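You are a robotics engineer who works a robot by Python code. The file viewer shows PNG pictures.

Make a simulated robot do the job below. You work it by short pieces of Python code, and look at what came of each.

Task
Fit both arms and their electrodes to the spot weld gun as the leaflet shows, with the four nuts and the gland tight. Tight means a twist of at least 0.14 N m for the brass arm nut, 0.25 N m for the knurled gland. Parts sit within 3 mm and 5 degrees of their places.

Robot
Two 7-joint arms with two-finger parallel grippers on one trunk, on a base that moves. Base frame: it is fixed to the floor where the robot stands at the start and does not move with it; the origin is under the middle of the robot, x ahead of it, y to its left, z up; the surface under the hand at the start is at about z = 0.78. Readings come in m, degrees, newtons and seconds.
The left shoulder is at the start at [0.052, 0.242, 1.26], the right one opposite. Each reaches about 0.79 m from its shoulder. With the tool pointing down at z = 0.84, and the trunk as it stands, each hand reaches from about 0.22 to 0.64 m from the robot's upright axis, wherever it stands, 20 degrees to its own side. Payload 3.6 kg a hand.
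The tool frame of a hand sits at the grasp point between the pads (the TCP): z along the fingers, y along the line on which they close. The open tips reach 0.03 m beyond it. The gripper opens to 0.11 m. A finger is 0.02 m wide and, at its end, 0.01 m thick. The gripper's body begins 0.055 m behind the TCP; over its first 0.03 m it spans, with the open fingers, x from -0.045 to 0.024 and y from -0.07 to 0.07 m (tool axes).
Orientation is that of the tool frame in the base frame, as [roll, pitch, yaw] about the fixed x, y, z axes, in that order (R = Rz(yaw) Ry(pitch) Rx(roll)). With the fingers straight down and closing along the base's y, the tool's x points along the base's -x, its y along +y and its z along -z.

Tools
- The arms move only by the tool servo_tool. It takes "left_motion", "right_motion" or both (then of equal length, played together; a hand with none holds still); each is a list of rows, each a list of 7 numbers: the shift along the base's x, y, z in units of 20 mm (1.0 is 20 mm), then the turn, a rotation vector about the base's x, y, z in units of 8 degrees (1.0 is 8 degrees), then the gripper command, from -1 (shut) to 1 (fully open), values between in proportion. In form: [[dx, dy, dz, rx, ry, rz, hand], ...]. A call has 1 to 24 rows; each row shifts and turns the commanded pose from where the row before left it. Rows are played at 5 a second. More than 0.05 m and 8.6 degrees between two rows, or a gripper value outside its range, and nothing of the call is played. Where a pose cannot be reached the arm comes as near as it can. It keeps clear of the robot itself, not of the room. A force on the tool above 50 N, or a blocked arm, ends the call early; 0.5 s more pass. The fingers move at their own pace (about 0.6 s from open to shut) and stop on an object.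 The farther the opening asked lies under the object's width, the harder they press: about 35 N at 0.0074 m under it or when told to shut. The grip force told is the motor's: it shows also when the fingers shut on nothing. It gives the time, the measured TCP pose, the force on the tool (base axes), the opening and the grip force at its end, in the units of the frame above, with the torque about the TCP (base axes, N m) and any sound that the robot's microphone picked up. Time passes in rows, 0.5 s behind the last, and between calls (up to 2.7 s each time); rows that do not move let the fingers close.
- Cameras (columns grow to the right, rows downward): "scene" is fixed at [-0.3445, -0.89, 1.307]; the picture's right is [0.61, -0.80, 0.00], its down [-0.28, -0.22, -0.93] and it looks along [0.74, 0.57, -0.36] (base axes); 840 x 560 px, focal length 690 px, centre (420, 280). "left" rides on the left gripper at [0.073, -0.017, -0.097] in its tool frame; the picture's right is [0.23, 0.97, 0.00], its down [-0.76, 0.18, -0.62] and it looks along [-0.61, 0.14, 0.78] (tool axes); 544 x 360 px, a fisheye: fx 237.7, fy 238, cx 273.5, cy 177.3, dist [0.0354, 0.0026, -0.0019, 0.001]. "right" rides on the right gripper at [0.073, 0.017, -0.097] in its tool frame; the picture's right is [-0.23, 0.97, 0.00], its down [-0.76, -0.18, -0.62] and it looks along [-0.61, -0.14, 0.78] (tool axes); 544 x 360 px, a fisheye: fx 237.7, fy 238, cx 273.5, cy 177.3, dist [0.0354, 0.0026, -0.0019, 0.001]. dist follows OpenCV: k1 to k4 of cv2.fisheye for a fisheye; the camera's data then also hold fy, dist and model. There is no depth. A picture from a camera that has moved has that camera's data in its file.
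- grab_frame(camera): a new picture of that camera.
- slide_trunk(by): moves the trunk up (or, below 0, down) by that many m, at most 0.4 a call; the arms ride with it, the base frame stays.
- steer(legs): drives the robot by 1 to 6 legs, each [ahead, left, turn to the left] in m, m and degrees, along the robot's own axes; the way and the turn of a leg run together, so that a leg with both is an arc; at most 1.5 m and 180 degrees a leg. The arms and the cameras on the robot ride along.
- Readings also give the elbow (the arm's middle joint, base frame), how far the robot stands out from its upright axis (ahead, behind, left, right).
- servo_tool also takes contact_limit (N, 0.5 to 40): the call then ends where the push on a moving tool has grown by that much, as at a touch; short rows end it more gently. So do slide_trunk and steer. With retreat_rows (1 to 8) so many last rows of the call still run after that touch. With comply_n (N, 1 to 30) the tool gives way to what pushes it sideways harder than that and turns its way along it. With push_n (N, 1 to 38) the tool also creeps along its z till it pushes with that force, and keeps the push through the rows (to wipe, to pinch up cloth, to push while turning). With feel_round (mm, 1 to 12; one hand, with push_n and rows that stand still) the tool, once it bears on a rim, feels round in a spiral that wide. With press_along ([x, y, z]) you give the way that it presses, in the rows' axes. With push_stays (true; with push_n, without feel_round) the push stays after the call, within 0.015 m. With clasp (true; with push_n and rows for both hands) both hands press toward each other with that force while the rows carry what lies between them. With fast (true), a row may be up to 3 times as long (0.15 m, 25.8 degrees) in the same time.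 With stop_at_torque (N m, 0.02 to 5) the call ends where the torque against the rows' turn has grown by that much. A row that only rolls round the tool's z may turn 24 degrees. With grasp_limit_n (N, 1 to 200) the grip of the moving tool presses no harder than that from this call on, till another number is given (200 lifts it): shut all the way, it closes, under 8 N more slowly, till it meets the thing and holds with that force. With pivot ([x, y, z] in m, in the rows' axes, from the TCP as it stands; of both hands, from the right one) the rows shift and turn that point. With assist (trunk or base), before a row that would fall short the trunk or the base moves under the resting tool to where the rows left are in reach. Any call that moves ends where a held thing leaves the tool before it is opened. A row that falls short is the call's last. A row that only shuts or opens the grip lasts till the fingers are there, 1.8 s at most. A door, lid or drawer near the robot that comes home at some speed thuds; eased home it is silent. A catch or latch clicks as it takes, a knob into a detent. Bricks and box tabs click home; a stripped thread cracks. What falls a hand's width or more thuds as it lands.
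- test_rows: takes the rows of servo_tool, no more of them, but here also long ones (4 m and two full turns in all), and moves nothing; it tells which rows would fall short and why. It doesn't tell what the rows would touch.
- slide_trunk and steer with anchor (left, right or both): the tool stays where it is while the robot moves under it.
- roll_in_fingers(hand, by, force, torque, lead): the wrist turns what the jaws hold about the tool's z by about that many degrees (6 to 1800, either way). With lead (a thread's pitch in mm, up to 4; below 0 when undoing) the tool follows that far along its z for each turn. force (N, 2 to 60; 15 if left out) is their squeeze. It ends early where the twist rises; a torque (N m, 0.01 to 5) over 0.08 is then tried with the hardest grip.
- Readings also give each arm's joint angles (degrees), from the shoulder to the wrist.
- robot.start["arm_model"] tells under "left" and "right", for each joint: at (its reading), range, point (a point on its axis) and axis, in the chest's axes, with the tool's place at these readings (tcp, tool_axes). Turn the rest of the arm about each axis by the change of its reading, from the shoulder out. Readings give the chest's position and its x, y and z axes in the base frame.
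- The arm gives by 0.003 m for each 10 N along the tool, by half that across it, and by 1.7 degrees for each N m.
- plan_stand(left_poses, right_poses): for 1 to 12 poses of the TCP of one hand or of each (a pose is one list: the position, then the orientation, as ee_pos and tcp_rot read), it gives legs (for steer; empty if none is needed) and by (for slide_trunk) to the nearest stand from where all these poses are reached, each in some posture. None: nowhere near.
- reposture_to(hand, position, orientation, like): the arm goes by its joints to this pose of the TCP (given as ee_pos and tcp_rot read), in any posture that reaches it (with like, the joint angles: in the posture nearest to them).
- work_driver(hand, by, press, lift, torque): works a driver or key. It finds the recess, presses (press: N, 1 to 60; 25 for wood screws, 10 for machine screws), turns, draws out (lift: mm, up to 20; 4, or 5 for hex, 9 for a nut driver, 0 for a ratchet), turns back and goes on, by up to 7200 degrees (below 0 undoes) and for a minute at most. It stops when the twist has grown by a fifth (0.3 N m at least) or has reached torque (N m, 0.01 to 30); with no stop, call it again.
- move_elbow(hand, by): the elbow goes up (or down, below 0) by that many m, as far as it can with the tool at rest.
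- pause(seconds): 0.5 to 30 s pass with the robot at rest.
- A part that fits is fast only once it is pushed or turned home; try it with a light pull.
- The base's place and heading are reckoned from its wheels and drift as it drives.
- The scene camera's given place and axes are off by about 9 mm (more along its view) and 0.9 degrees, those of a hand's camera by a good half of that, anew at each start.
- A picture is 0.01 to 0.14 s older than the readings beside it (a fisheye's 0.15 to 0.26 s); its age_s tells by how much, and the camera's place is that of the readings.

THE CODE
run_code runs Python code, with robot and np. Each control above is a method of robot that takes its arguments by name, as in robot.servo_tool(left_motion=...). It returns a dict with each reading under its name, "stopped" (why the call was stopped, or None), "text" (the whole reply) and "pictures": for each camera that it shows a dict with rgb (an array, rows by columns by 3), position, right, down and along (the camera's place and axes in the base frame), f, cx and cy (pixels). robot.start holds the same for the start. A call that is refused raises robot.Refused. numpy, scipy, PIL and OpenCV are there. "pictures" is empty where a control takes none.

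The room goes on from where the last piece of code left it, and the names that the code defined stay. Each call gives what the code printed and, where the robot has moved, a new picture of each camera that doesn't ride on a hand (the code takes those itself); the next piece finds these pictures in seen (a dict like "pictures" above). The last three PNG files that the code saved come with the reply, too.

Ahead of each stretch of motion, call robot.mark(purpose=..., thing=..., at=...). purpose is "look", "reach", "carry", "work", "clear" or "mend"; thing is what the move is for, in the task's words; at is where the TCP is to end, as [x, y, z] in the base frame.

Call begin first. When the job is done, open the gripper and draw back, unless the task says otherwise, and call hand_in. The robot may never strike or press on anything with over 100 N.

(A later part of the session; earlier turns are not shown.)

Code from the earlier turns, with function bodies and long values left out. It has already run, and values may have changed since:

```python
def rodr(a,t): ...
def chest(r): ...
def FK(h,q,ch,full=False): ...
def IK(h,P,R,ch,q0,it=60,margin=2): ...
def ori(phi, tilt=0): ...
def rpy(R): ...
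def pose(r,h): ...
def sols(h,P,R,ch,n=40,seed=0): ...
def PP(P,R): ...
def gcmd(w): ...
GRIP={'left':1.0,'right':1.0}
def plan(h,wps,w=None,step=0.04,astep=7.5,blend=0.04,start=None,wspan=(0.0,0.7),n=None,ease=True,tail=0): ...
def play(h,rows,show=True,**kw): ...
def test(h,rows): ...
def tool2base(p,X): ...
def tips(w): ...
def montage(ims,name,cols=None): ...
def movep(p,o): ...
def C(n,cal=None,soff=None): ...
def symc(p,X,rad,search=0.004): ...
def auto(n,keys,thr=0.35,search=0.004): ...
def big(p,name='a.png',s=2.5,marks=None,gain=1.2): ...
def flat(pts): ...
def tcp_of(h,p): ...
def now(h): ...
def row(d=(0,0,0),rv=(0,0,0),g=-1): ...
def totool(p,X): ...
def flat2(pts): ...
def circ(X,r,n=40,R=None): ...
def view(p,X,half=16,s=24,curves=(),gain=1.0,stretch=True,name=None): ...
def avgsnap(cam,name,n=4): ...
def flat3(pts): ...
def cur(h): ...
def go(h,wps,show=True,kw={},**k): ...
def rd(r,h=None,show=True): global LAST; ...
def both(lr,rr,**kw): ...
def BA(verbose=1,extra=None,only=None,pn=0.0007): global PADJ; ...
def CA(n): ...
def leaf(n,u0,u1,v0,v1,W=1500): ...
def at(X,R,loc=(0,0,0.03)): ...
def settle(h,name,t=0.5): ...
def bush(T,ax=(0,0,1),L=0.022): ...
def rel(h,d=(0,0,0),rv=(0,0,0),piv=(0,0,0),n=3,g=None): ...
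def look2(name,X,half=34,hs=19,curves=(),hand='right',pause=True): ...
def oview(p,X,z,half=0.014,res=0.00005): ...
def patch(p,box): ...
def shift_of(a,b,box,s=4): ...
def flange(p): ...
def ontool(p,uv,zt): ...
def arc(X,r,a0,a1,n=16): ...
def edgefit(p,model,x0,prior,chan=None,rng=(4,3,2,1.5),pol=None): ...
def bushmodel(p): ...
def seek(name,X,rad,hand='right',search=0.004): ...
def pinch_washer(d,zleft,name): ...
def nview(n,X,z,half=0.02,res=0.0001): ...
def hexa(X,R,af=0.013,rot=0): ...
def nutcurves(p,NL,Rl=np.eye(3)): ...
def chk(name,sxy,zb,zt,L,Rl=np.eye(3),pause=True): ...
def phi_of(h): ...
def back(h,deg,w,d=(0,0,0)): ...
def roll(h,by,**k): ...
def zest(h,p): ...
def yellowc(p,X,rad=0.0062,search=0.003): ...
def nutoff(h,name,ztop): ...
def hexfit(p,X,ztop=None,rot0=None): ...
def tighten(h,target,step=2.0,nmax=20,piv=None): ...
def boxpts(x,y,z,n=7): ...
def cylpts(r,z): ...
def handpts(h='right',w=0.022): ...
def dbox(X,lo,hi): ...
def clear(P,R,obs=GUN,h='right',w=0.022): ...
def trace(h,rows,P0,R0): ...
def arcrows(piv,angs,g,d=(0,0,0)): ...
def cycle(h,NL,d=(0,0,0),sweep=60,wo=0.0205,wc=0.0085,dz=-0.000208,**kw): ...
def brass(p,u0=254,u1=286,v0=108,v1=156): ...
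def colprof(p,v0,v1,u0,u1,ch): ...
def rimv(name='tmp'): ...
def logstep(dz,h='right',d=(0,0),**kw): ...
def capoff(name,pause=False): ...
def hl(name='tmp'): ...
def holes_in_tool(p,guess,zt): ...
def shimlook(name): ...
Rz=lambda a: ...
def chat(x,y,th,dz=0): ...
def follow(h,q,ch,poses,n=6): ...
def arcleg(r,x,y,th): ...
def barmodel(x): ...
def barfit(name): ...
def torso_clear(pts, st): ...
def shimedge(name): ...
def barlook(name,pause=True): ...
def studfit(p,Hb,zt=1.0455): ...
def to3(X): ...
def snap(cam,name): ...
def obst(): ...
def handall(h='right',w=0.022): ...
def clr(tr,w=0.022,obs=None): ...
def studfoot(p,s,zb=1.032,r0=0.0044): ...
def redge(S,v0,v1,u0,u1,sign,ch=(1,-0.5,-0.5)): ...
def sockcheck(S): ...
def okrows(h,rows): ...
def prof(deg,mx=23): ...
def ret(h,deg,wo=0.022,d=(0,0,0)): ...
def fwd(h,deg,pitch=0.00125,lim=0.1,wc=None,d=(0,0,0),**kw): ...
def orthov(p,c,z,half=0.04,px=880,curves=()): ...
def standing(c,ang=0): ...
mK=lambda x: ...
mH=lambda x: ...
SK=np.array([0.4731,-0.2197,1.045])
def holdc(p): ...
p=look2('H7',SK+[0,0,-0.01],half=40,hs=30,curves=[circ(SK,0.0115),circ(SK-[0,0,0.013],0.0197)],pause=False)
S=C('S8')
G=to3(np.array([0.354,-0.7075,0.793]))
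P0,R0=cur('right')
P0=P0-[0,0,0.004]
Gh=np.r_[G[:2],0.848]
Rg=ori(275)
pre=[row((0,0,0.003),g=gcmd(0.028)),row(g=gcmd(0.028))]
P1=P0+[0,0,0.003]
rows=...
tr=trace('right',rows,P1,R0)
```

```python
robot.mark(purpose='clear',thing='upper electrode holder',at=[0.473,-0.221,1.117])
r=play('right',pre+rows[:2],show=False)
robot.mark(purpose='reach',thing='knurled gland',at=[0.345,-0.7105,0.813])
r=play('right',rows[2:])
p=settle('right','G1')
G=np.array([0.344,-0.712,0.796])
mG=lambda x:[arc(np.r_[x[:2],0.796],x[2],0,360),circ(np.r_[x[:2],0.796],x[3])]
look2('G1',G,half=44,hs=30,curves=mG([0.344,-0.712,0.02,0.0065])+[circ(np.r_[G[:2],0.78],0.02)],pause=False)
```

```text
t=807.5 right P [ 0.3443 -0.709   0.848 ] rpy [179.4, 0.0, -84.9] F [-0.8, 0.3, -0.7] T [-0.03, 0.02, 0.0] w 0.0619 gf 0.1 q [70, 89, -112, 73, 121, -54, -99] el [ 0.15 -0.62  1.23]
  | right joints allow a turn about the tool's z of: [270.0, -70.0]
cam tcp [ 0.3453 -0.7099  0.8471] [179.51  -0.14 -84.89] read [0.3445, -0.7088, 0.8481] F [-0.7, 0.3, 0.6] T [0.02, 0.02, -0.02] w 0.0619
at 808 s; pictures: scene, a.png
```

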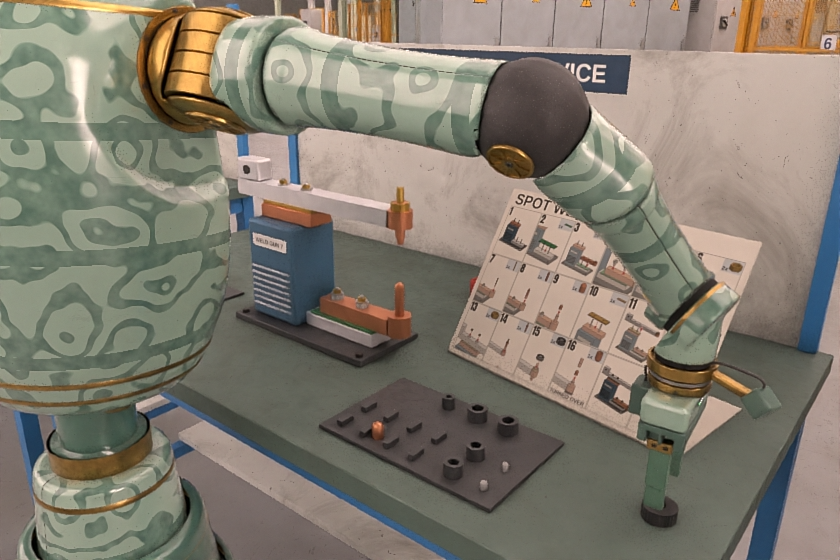

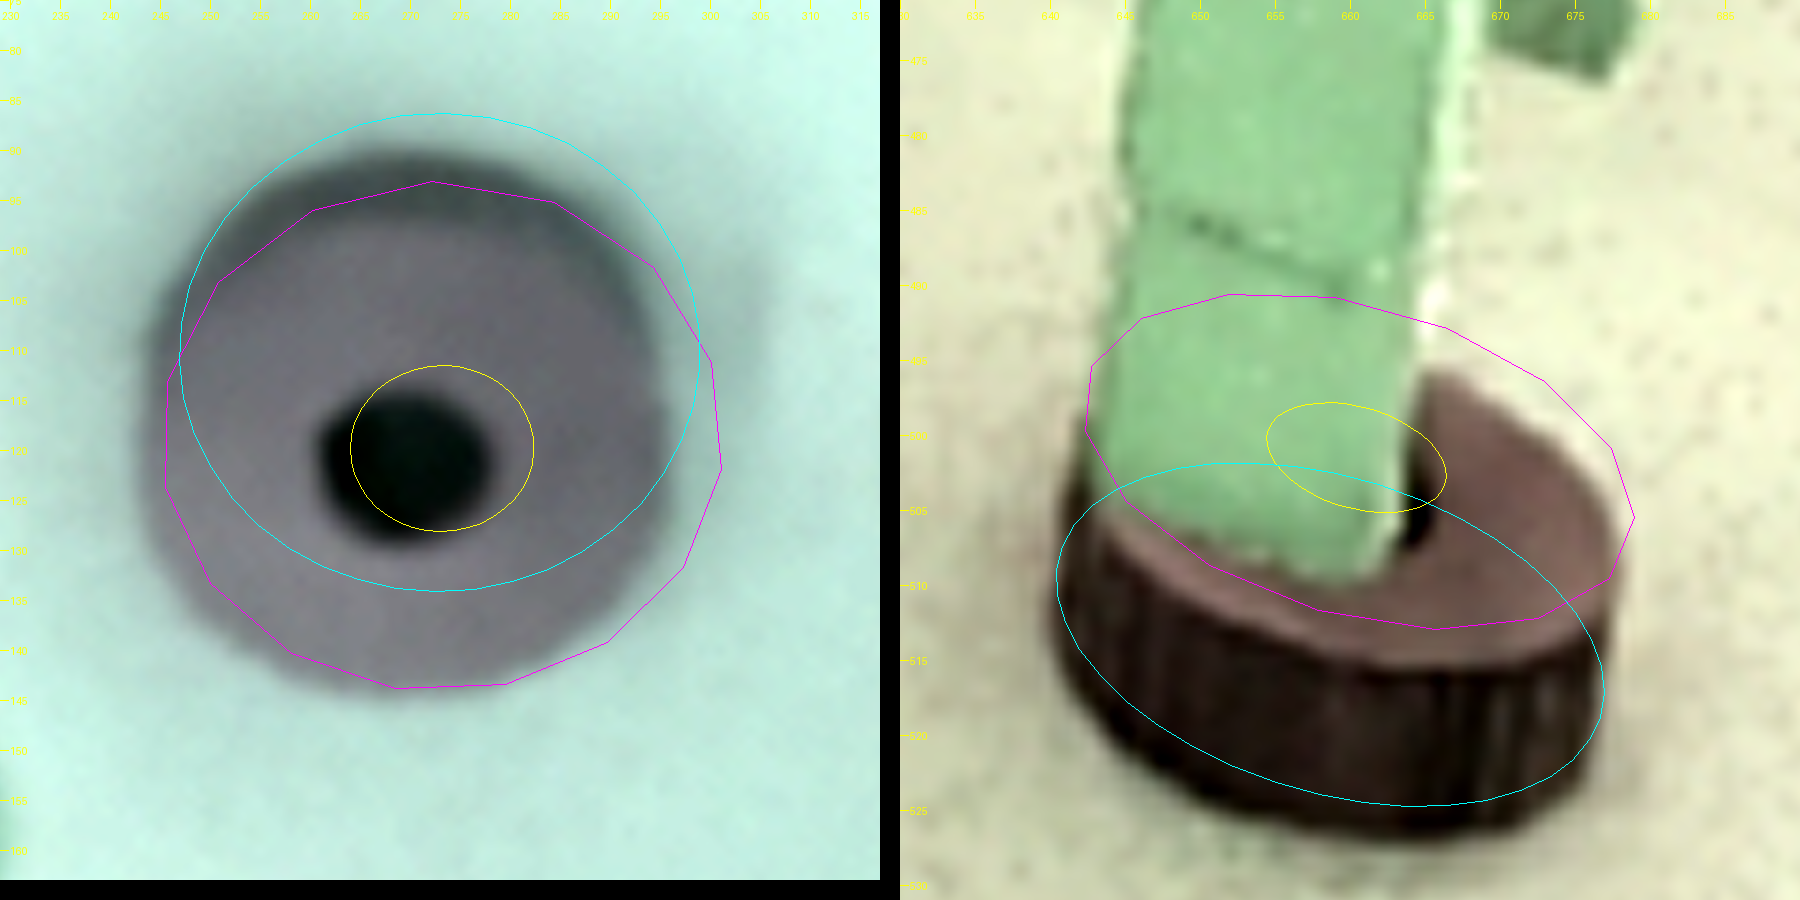

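```python
p=C('G1')
mG=lambda x:[circ(np.r_[x[:2],0.795],x[2]),circ(np.r_[x[:2],0.795],x[3])]
xG,e=edgefit(p,mG,[0.3465,-0.7105,0.0193,0.0063],[0.003,0.003,0.001,0.001],rng=(2.5,2,1.5)); print(xG,e)
Pc,Rc=p['tcp']; Rg=ori(275)
tgt=np.r_[xG[:2],0]-Rg@np.array([-0.0014,0,0]); tgt[2]=Pc[2]-(0.8482-0.8142)
print(tgt-Pc)
if e<0.6 and np.linalg.norm((tgt-Pc)[:2])<0.006:
    rows=plan('right',[(np.r_[tgt[:2],Pc[2]-0.014],Rg),(tgt,Rg)],start=(Pc,Rc),w=0.054,wspan=(0.2,1),n=6,blend=0.008)
    r=play('right',rows)
    r=play('right',[row(g=-1)]*2,grasp_limit_n=200)
p=look2('G2',np.r_[xG[:2],0.795],half=46,hs=30,curves=mG(xG))
```

```text
[ 0.34694714 -0.71044249  0.01934408  0.00609679] 0.2
[ 0.00178595 -0.00197228 -0.034     ]
t=809.8 right P [ 0.3473 -0.7121  0.8141] rpy [-179.9, 0.5, -84.9] F [1.2, -0.3, 0.2] T [-0.02, 0.04, -0.01] w 0.0541 gf 0.2 q [70, 83, -120, 65, 131, -46, -108] el [ 0.18 -0.61  1.22]
  | right joints allow a turn about the tool's z of: [280.0, -60.0]
t=810.6 right P [ 0.3468 -0.712   0.814 ] rpy [-179.9, 0.5, -84.9] F [0.1, 0.2, 1.3] T [-0.08, 0.04, -0.04] w 0.0392 gf 34.8 q [70, 83, -120, 65, 131, -46, -108] el [ 0.18 -0.61  1.22]
  | right joints allow a turn about the tool's z of: [280.0, -60.0]
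cam tcp [ 0.3467 -0.7124  0.8131] [-179.99    0.36  -85.07] read [0.3469, -0.7119, 0.814] F [-0.7, -0.1, 1.5] T [-0.01, 0.0, 0.01] w 0.0392
at 811 s; pictures: scene, a.png
```

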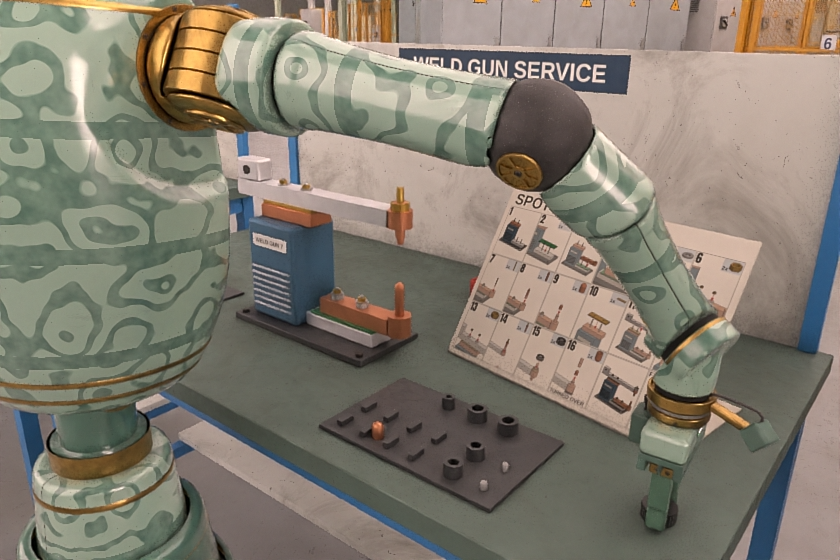

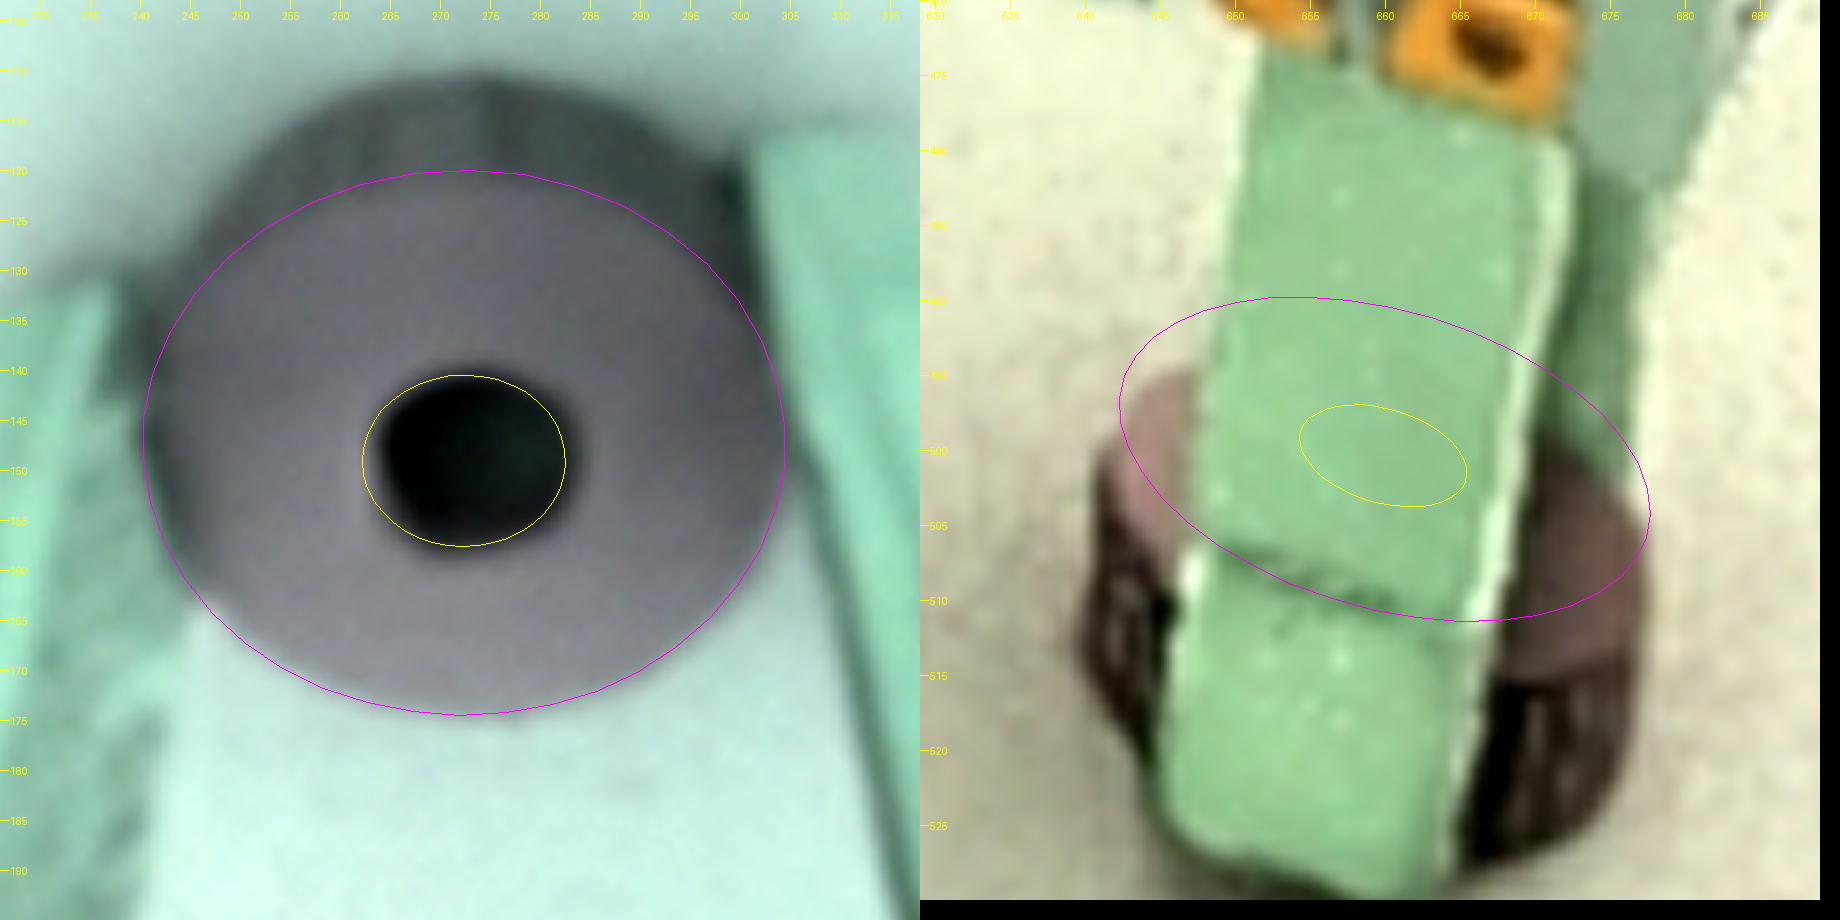

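```python
p=C('G2'); R=p['tcp'][1]
mT=lambda x:[circ(tool2base(p,np.array([x[0],x[1],x[2]])),0.0198,R=R),circ(tool2base(p,np.array([x[0],x[1],x[2]])),x[3],R=R)]
xT,e=edgefit(p,mT,[-0.0014,0,0.02,0.0064],[0.003,0.003,0.004,0.001],rng=(2,1.5,1)); print(xT,e)
GL=xT[:3].copy(); GB=GL+[0,0,0.0155]
ST=np.array([0.4731,-0.2203,1.068])
P0,R0=cur('right'); Rg=ori(362)
Ph=at(ST+[0,0,0.008],Rg,GB)+[0.0005,0.0003,0.0006]
rows=plan('right',[(P0+[0,0.005,0.06],R0),(np.array([0.40,-0.48,1.03]),ori(320)),(np.array([0.445,-0.30,1.135]),ori(355)),(Ph+[0,0,0.022],Rg),(Ph,Rg)],start=(P0,R0),blend=0.04)
tr=trace('right',rows,P0,R0); print(len(rows),okrows('right',rows)); print(Ph)
for P,R in tr: B=P+R@GB; print(B.round(3), round(float(np.hypot(*(B-ST)[:2])),3))
```

```text
[-0.0028191   0.00008942  0.01949385  0.00633405] 0.29
TEST 19 every row is in reach
19 True
[ 0.47641426 -0.21981225  1.11159385]
[ 0.346 -0.709  0.779] 0.505
[ 0.346 -0.708  0.792] 0.504
[ 0.347 -0.705  0.818] 0.501
[ 0.351 -0.686  0.849] 0.482
[ 0.357 -0.656  0.872] 0.451
[ 0.364 -0.626  0.893] 0.42
[ 0.371 -0.595  0.914] 0.388
[ 0.378 -0.564  0.935] 0.357
[ 0.385 -0.534  0.956] 0.326
[ 0.392 -0.503  0.978] 0.294
[ 0.399 -0.472  0.998] 0.263
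[ 0.407 -0.441  1.017] 0.23
[ 0.415 -0.409  1.036] 0.197
[ 0.423 -0.377  1.055] 0.165
[ 0.431 -0.345  1.073] 0.132
[ 0.439 -0.313  1.09 ] 0.098
[ 0.451 -0.278  1.099] 0.062
[ 0.465 -0.242  1.099] 0.024
[ 0.474 -0.22   1.09 ] 0.0
[ 0.474 -0.22   1.077] 0.001
at 811 s; pictures: scene
```

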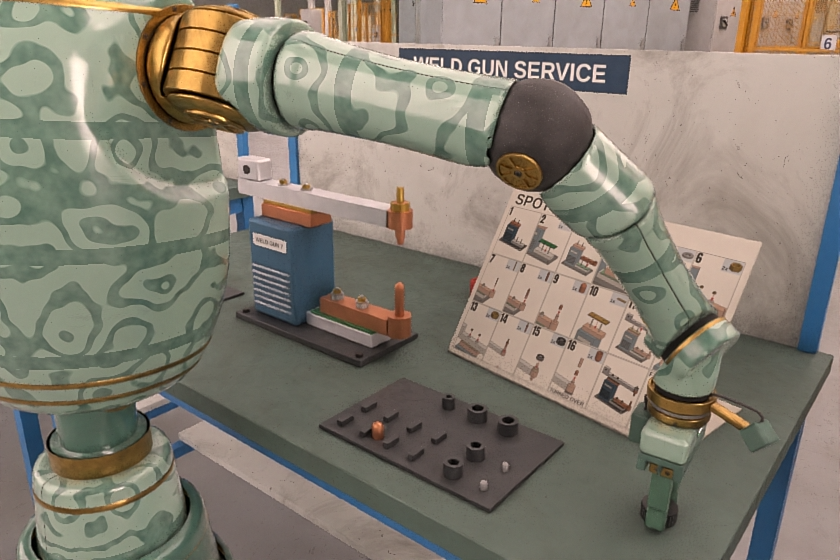

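```python
robot.mark(purpose='carry',thing='knurled gland',at=[float(x) for x in Ph])
r=play('right',rows)
p=settle('right','G3')
def glandc(p):
    R=p['tcp'][1]; return [circ(tool2base(p,GL),0.0198,R=R),circ(tool2base(p,GL),0.0063,R=R),circ(tool2base(p,GB),0.0198,R=R)]
sockc=[circ(np.r_[ST[:2],1.032],0.0197),circ(np.r_[ST[:2],1.005],0.0197),circ(ST,0.0058)]
look2('G3',ST+[0,0,-0.002],half=46,hs=35,curves=sockc+glandc(p),pause=False)
```

```text
t=815.3 right P [ 0.4754 -0.2199  1.1139] rpy [180.0, -0.3, 2.0] F [0.1, 0.0, -1.1] T [-0.01, -0.03, 0.01] w 0.0392 gf 35.3 q [98, 45, -85, 112, 133, -117, -70] el [ 0.36 -0.48  1.27]
  | right joints allow a turn about the tool's z of: [280.0, -130.0]
cam tcp [ 0.4748 -0.2211  1.1129] [-179.95   -0.42    2.15] read [0.4756, -0.2197, 1.1141] F [-0.2, -0.1, -1.1] T [0.01, -0.02, 0.03] w 0.0392
at 816 s; pictures: scene, a.png
```

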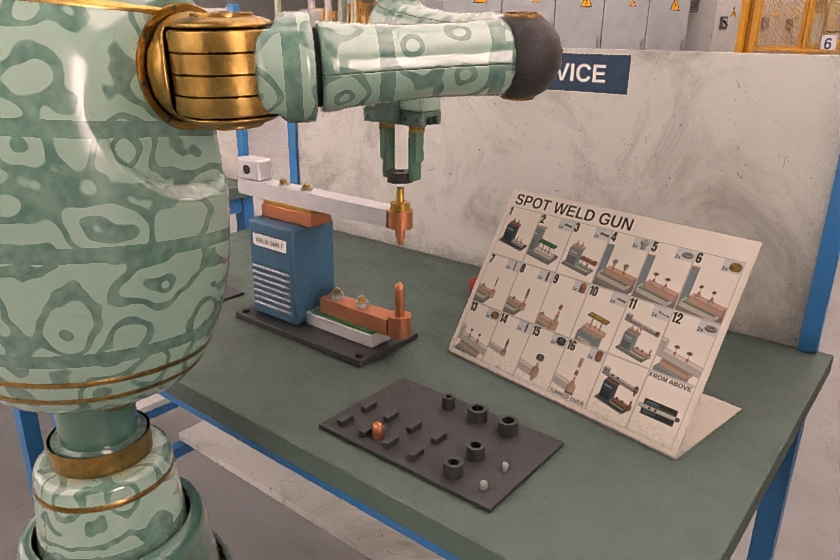

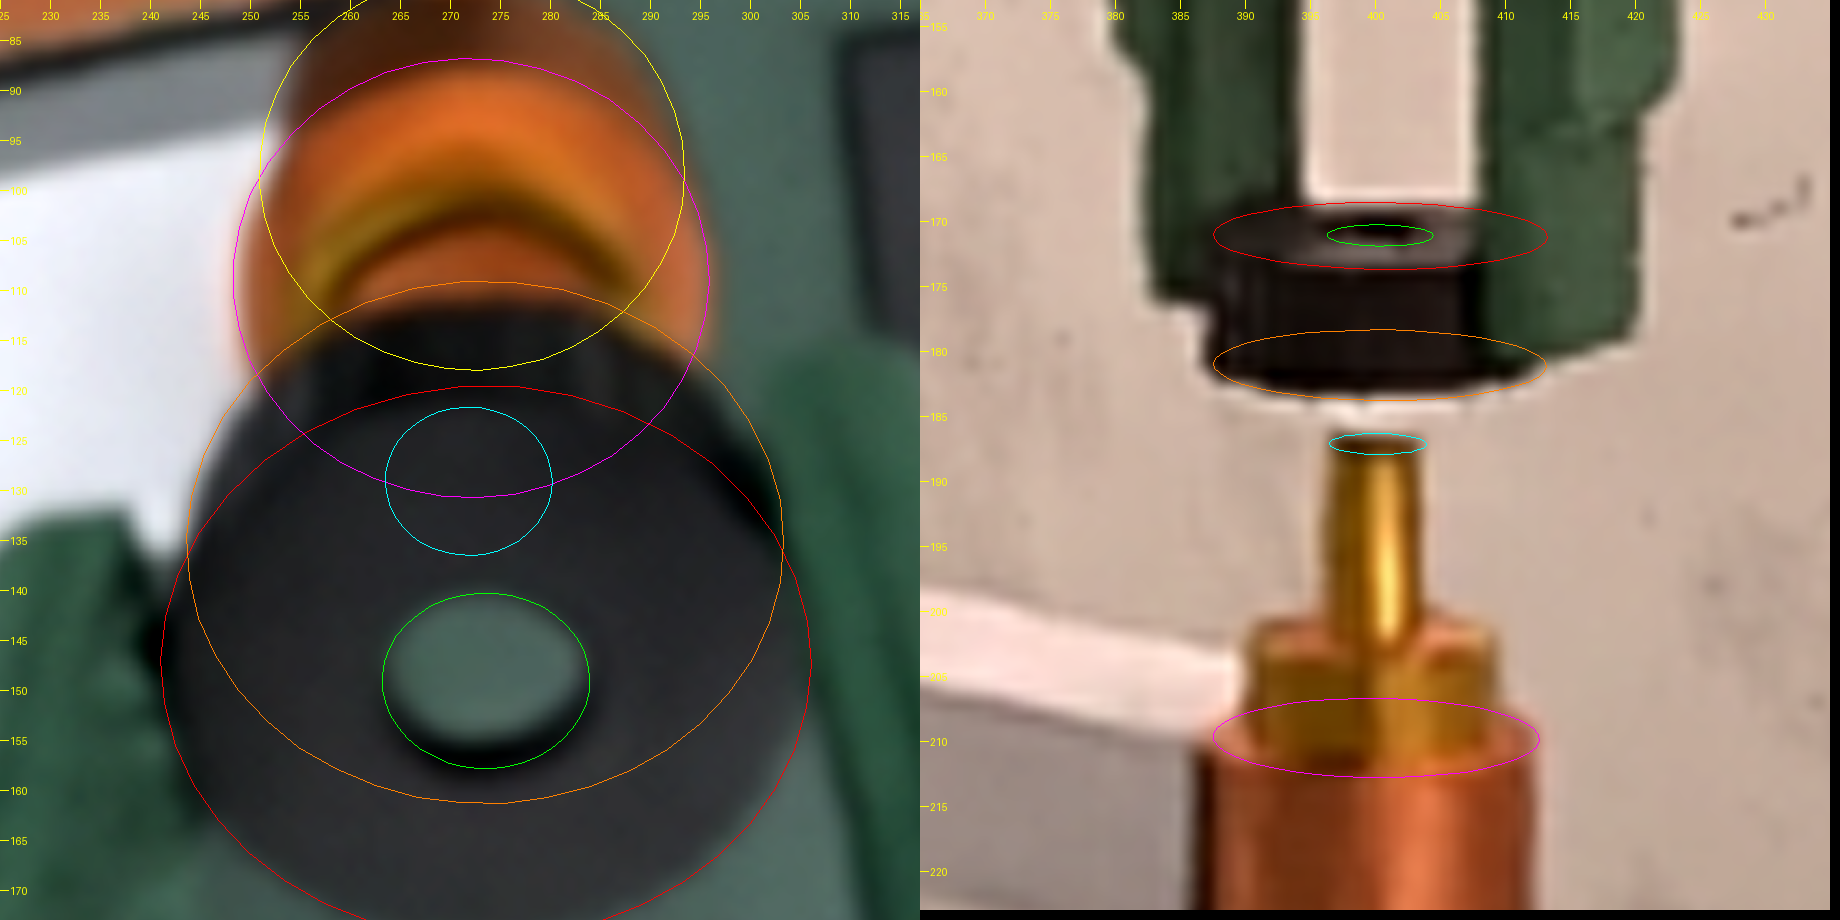

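```python
rows=[row((0,0.0005,-0.005),g=-1),row((0,0,-0.009),g=-1),row((0,0,-0.0045),g=-1)]
r=play('right',rows,show=False)
p=settle('right','G4')
look2('G4',ST+[0,0,-0.005],half=46,hs=35,curves=sockc+glandc(p),pause=False)
```

```text
cam tcp [ 0.4755 -0.2216  1.0923] [-179.96   -0.36    1.98] read [0.4771, -0.2199, 1.0925] F [0.3, 0.3, -0.8] T [-0.01, -0.04, 0.03] w 0.0392
at 817 s; pictures: scene, a.png
```

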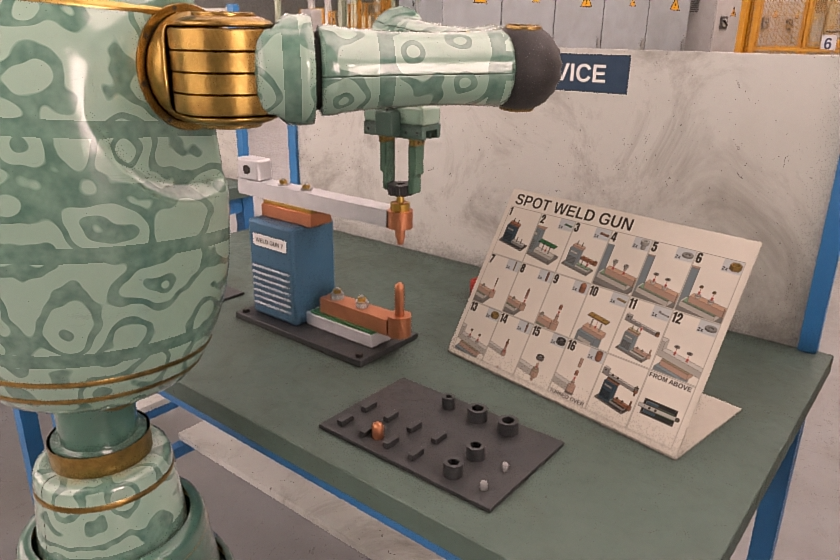

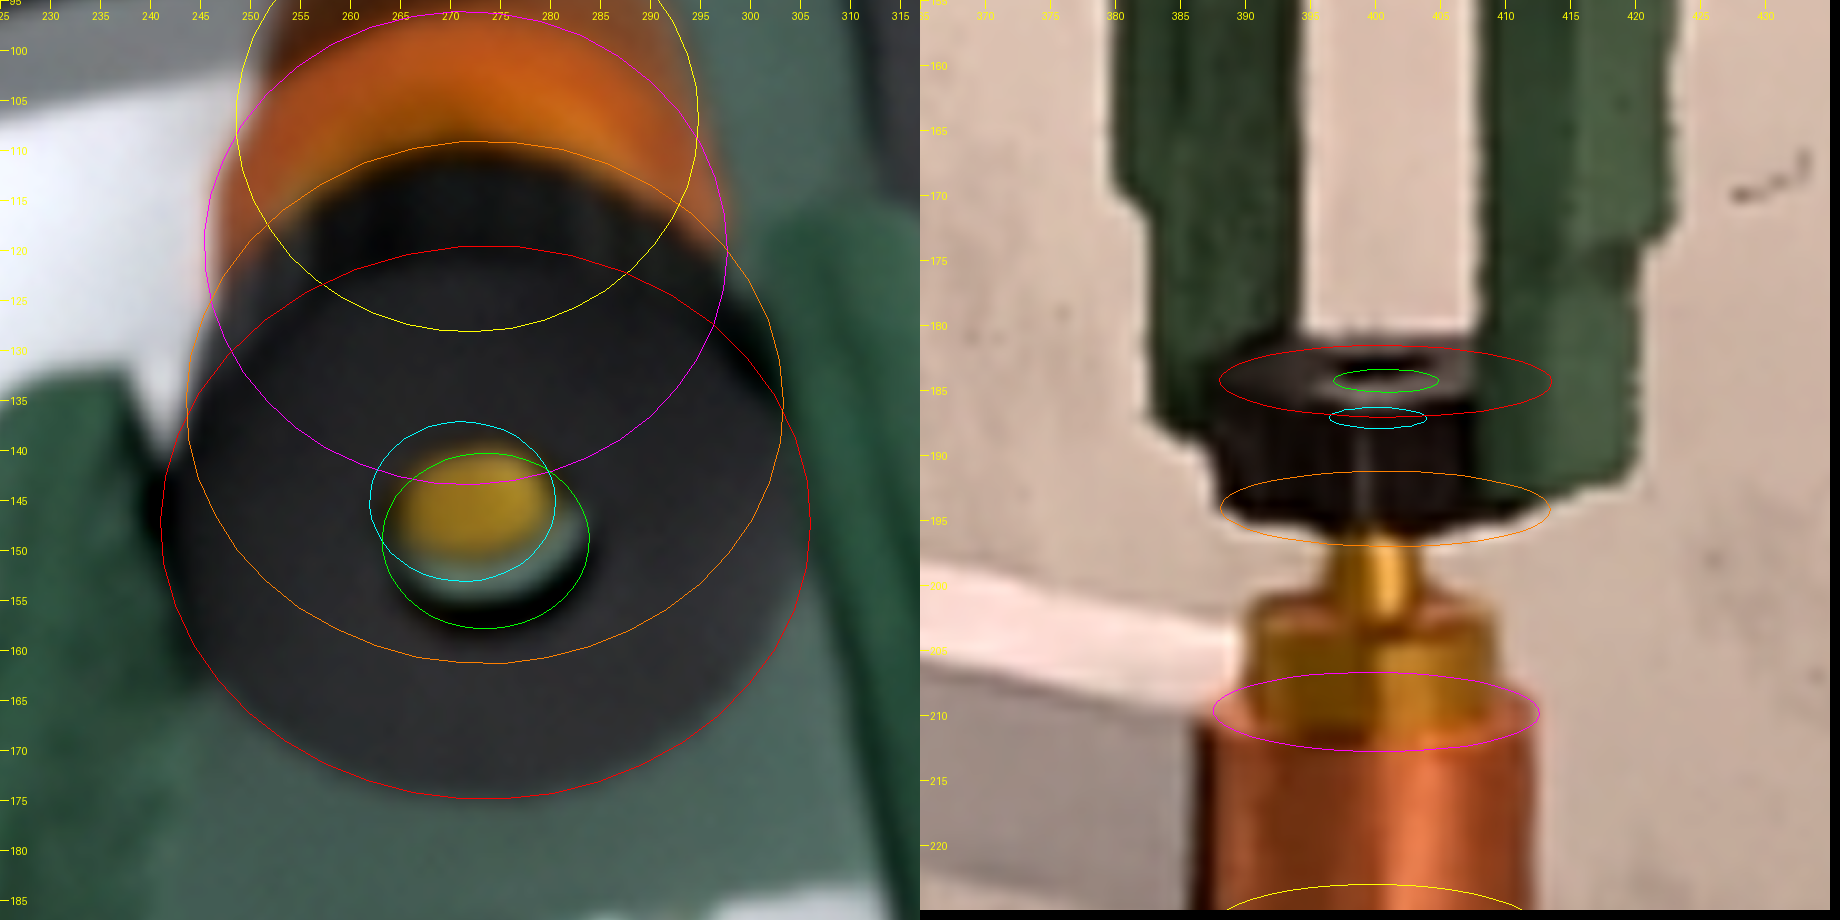

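```python
rows=[row((0.0002,0.0009,-0.0005),g=-1),row((0,0,-0.002),g=-1)]+[row((0,0,-0.003),g=-1)]*8
r=play('right',rows,contact_limit=4)
p=settle('right','G5')
look2('G5',ST+[0,0,-0.012],half=46,hs=35,curves=sockc+glandc(p),pause=False)
```

```text
t=819.8 right P [ 0.4752 -0.2184  1.074 ] rpy [180.0, -0.3, 2.0] F [-0.4, -0.2, -1.3] T [-0.03, 0.0, 0.0] w 0.0389 gf 34.6 q [92, 45, -85, 112, 126, -114, -72] el [ 0.36 -0.48  1.25]
  | right joints allow a turn about the tool's z of: [280.0, -130.0]
  | stopped in row 9 (right hand): the force on the tool changed by as much as was asked; the commanded pose now lies on the row's line, as far along as the tool got
cam tcp [ 0.4755 -0.2192  1.0745] [179.95  -0.33   2.03] read [0.4753, -0.2184, 1.074] F [-1.2, -0.2, -1.3] T [-0.03, -0.01, 0.04] w 0.0389
at 820 s; pictures: scene, a.png
```

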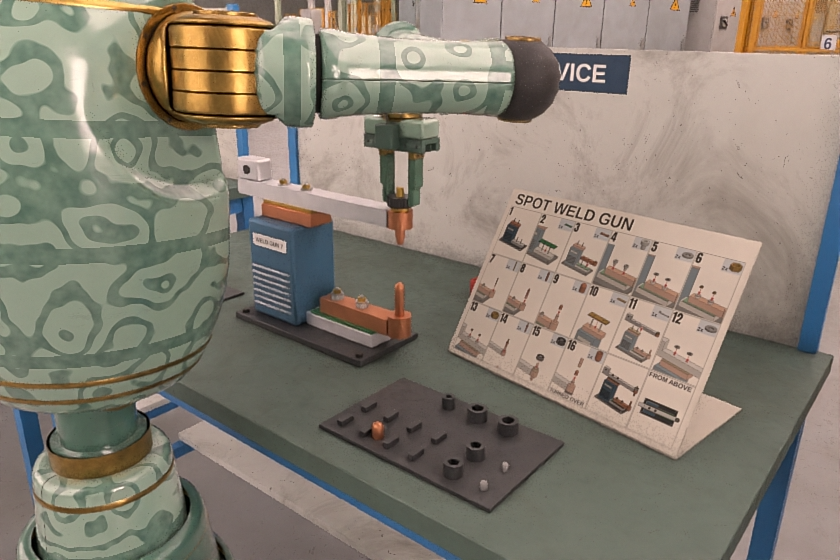

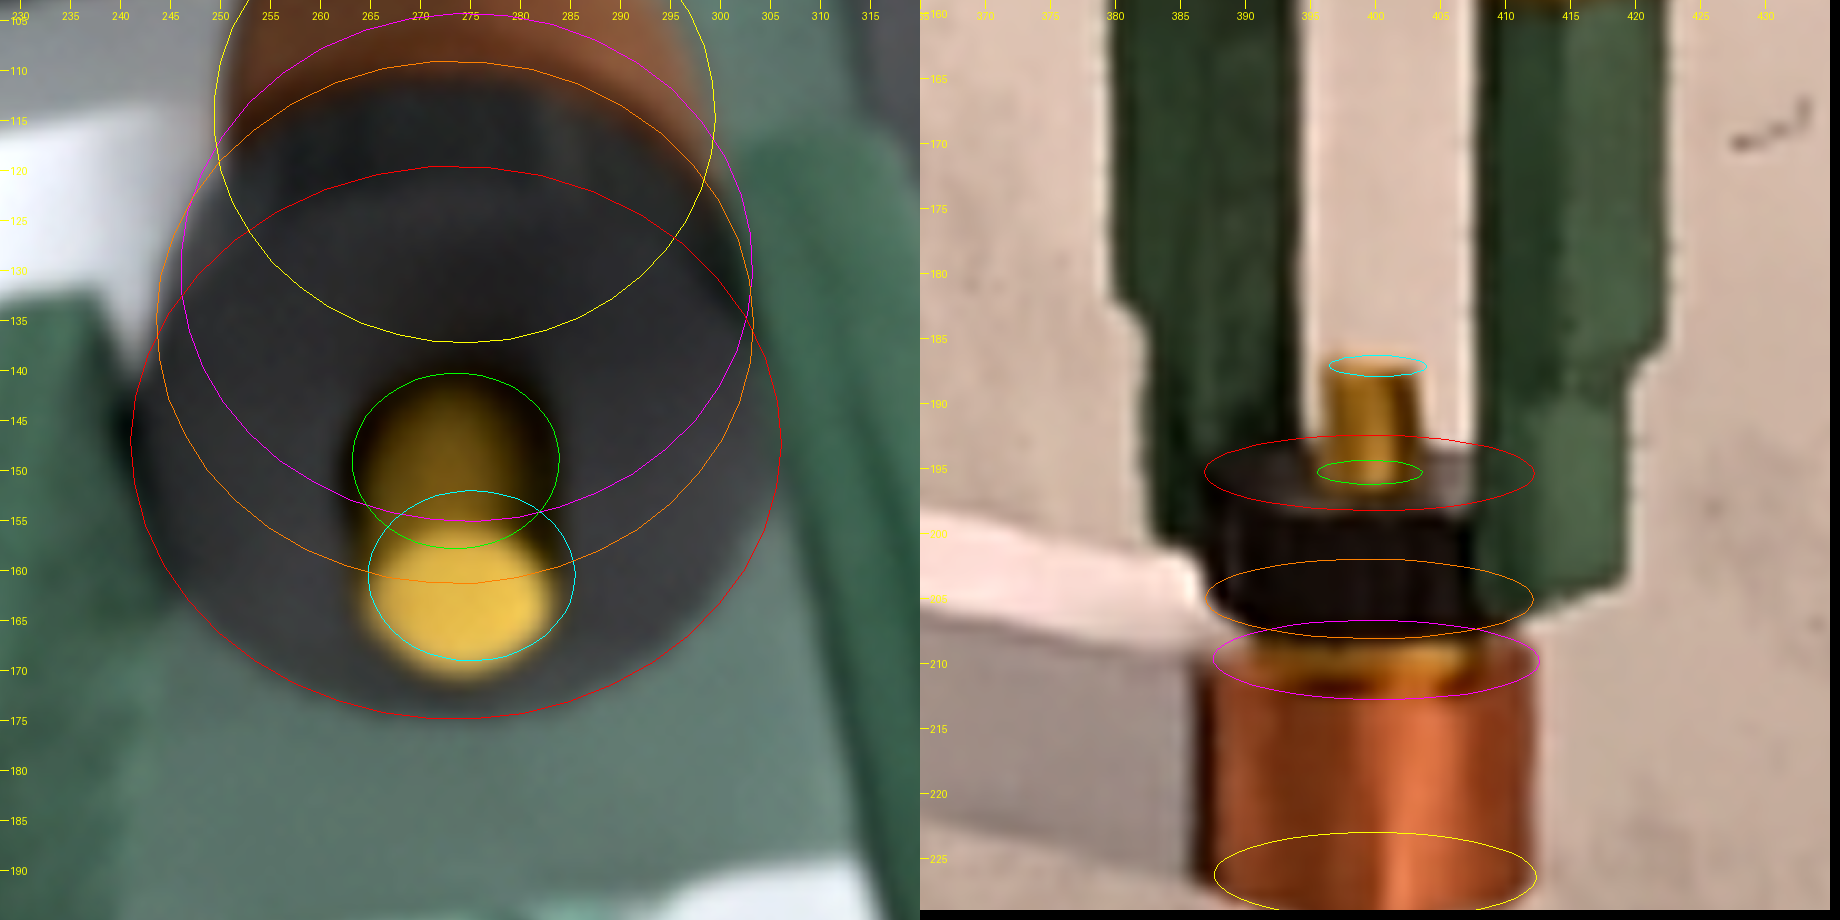

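```python
robot.mark(purpose='work',thing='knurled gland',at=[0.4745,-0.219,1.069])
R=now('right')[1]; piv=[float(x) for x in R@np.array([-0.0009,0,0.027])]
angs=[0,0,-8,-16]+[-21.5]*9+[-15,-7.5]
rows=[row((0,0,0),(0,0,a),-1) for a in angs]
if okrows('right',rows):
    r=play('right',rows,push_n=4,pivot=piv,stop_at_torque=0.2)
avgsnap('right','G6'); p=C('G6')
look2('G6',ST+[0,0,-0.012],half=46,hs=35,curves=sockc+glandc(p),pause=False)
```

```text
TEST 15 every row is in reach
t=823.7 right P [ 0.4743 -0.2197  1.0725] rpy [-179.8, -0.3, 122.2] F [-3.4, -0.4, 4.0] T [-0.04, -0.01, 0.01] w 0.0384 gf 32.6 q [124, 38, -126, 112, 129, -79, 149] el [ 0.35 -0.46  1.37]
  | right joints allow a turn about the tool's z of: [40.0, -360.0]
cam tcp [ 0.4734 -0.2196  1.0721] [-179.82   -0.46  122.03] read [0.4743, -0.2197, 1.0725] F [-3.4, -0.4, 4.0] T [-0.04, -0.01, 0.01] w 0.0384
at 824 s; pictures: scene, a.png
```

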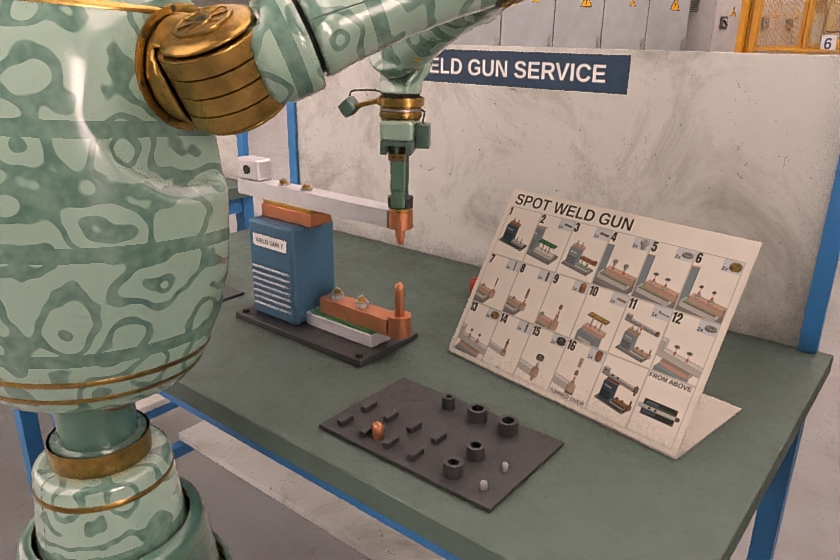

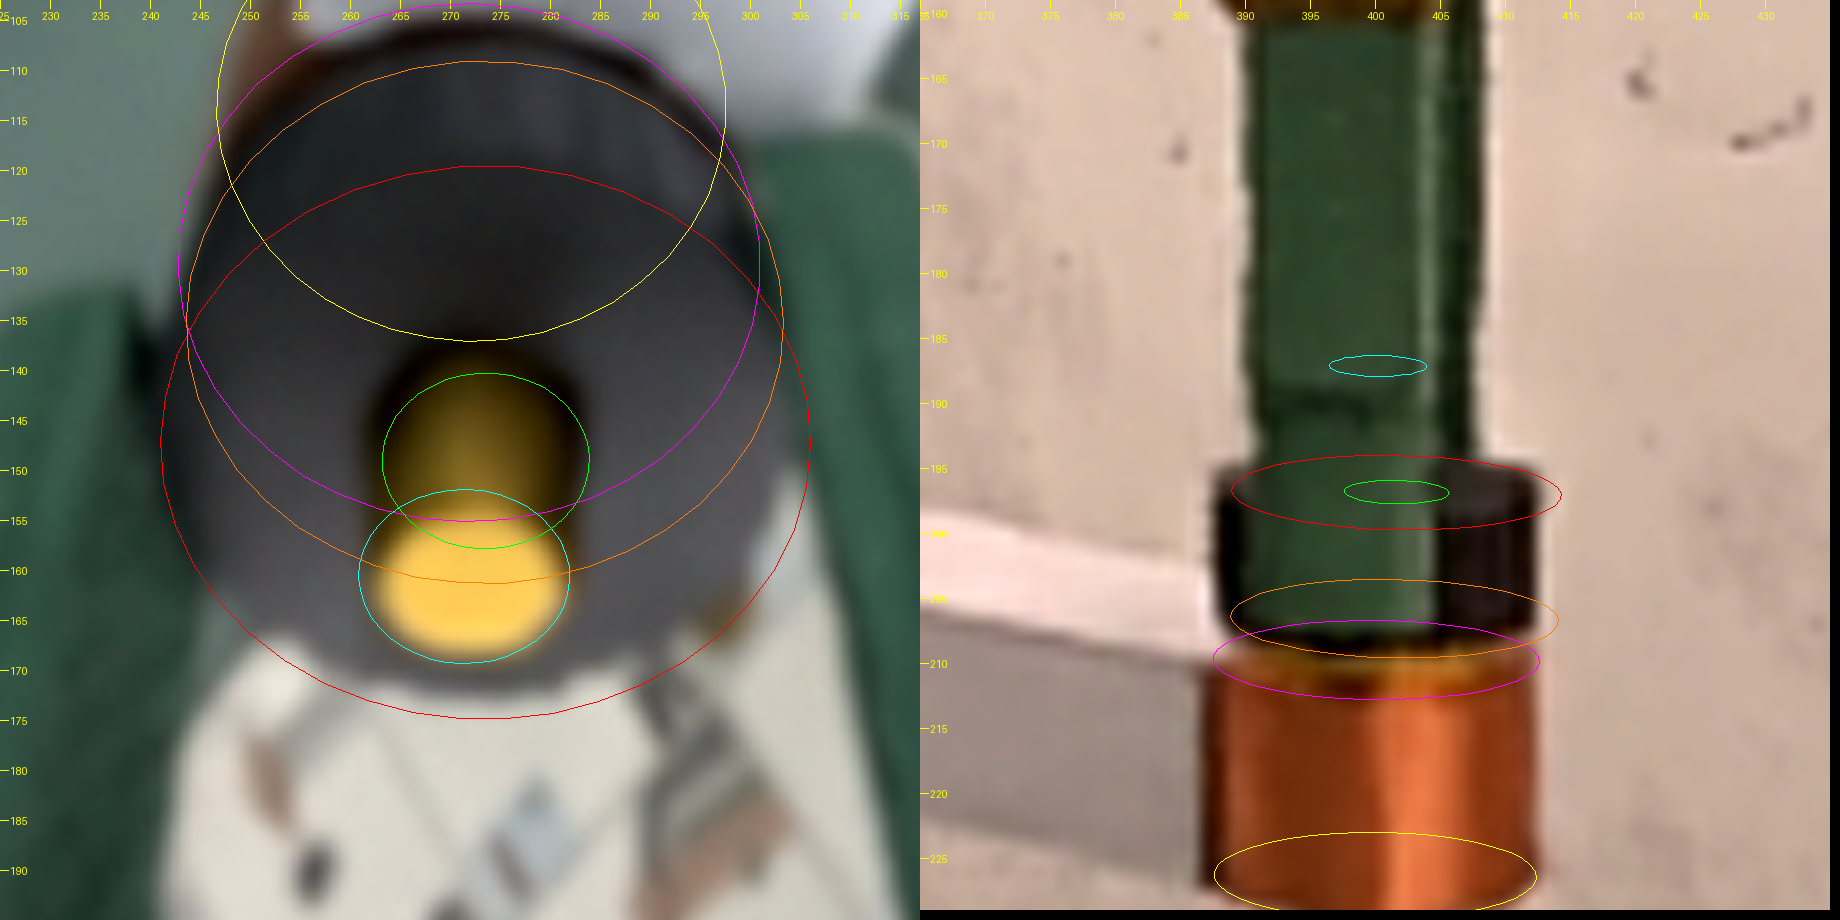

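```python
def gapinfo(name):
    avgsnap('scene',name); S=C(name); a=S['rgb'].astype(float)[:,396:403].mean(1)
    rr=np.arange(190,216); print(name,[ (int(i),int(a[i,0])) for i in rr if i>203]); return S
r=ret('right',240,wo=0.051,d=(-0.0006,0,0.001))
S=gapinfo('SG1'); avgsnap('right','G7'); p=C('G7')
v1=view(p,ST+[0,0,-0.012],half=46,s=9,curves=sockc+glandc(p)); v2=view(S,ST+[0,0,-0.03],half=35,s=12,curves=sockc)
montage([v1,v2],'a.png')
```

```text
ret phi 2.2 [0.4753, -0.2175, 1.0742] F [0.1, 0.4, 0.2] w 0.0512 
SG1 [(204, 53), (205, 52), (206, 53), (207, 53), (208, 53), (209, 81), (210, 135), (211, 123), (212, 117), (213, 135), (214, 145), (215, 147)]
at 828 s; pictures: scene, a.png
```

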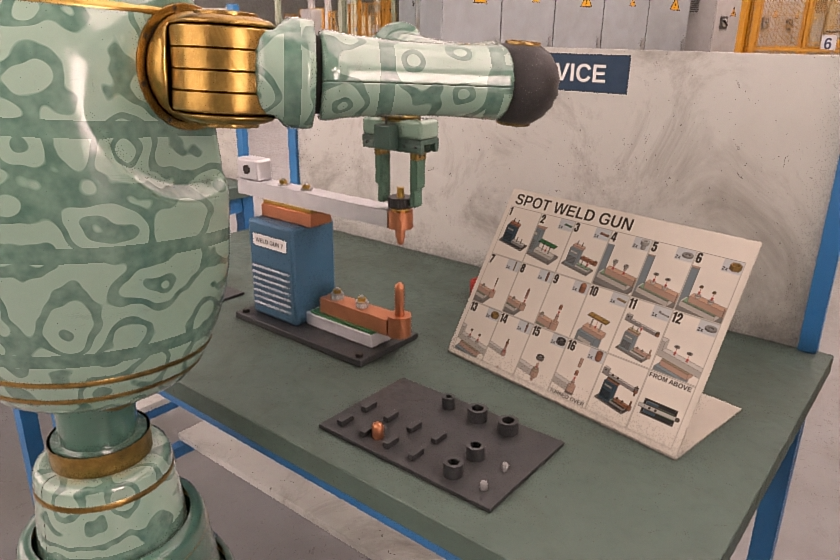

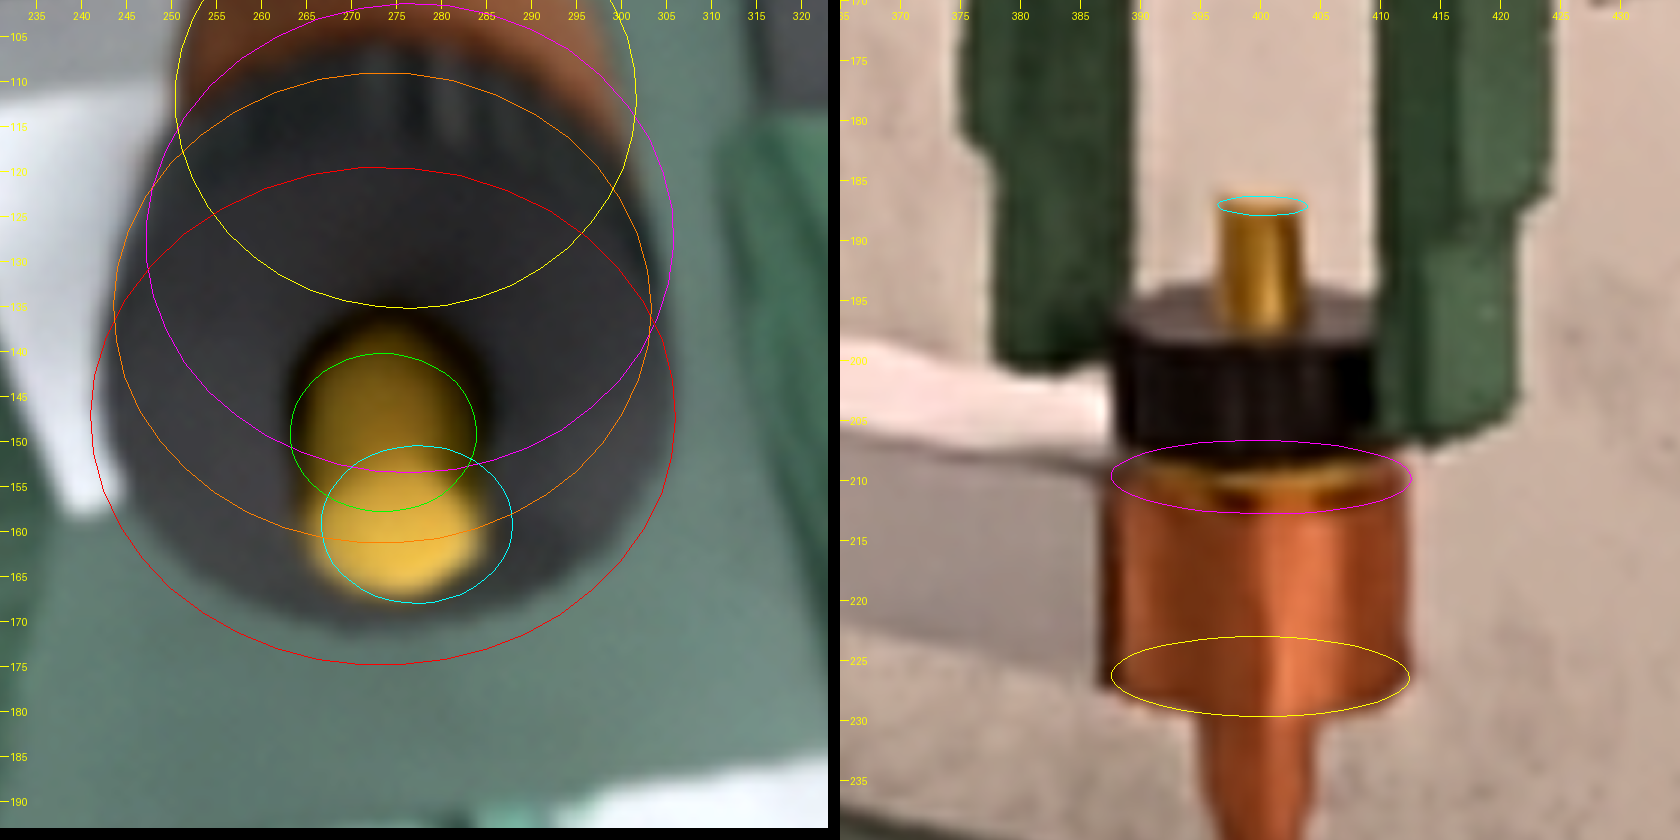

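```python
def gstroke(lim=0.15,pitch=0.0015,**kw):
    h='right'; g=-1
    rows=[row(g=g)]+[row((0,0,-pitch*0.5*k),(0,0,-180*k),g) for k in prof(180)]
    r=play(h,rows,show=False,stop_at_torque=lim,**kw)
    print('t',r['time_s'],'fwd phi %.1f'%phi_of(h),r[h+'_ee_pos'],'F',r[h+'_force'],'T',r[h+'_wrist_torque'],'w',r[h+'_grip_width'],'gf',r[h+'_gripper_force'],r['stopped'] or '',[l for l in r['text'].split('\n') if 'sound' in l]); return r
r=gstroke(pitch=0.0025); S=gapinfo('SG2')
if not r['stopped'] and abs(r['right_wrist_torque'][2])<0.1:
    F=np.array(r['right_force']); dxy=F[:2]*0.00012 if np.linalg.norm(F[:2])>3 else np.zeros(2)
    r=ret('right',180,wo=0.051,d=(dxy[0],dxy[1],0)); r=gstroke(pitch=0.002); S=gapinfo('SG3')
avgsnap('right','G8'); p=C('G8')
v1=view(p,ST+[0,0,-0.012],half=46,s=9,curves=sockc+glandc(p)); v2=view(S,ST+[0,0,-0.03],half=35,s=12,curves=sockc)
montage([v1,v2],'a.png')
```

```text
t 830.5 fwd phi 181.9 [0.4748, -0.2188, 1.0722] F [2.8, -1.3, 2.0] T [-0.01, 0.0, 0.05] w 0.0381 gf 34.7  []
SG2 [(204, 54), (205, 53), (206, 54), (207, 54), (208, 52), (209, 74), (210, 132), (211, 119), (212, 115), (213, 136), (214, 146), (215, 149)]
  ret phi 2.5 [0.4746, -0.219, 1.0695] F [0.1, 0.3, -0.5] w 0.0517 
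t 836.0 fwd phi 181.9 [0.4751, -0.2194, 1.0695] F [0.8, -3.5, 2.1] T [0.0, -0.03, 0.0] w 0.0383 gf 34.5  []
SG3 [(204, 52), (205, 52), (206, 53), (207, 52), (208, 52), (209, 52), (210, 71), (211, 102), (212, 118), (213, 136), (214, 147), (215, 149)]
at 836 s; pictures: scene, a.png
```

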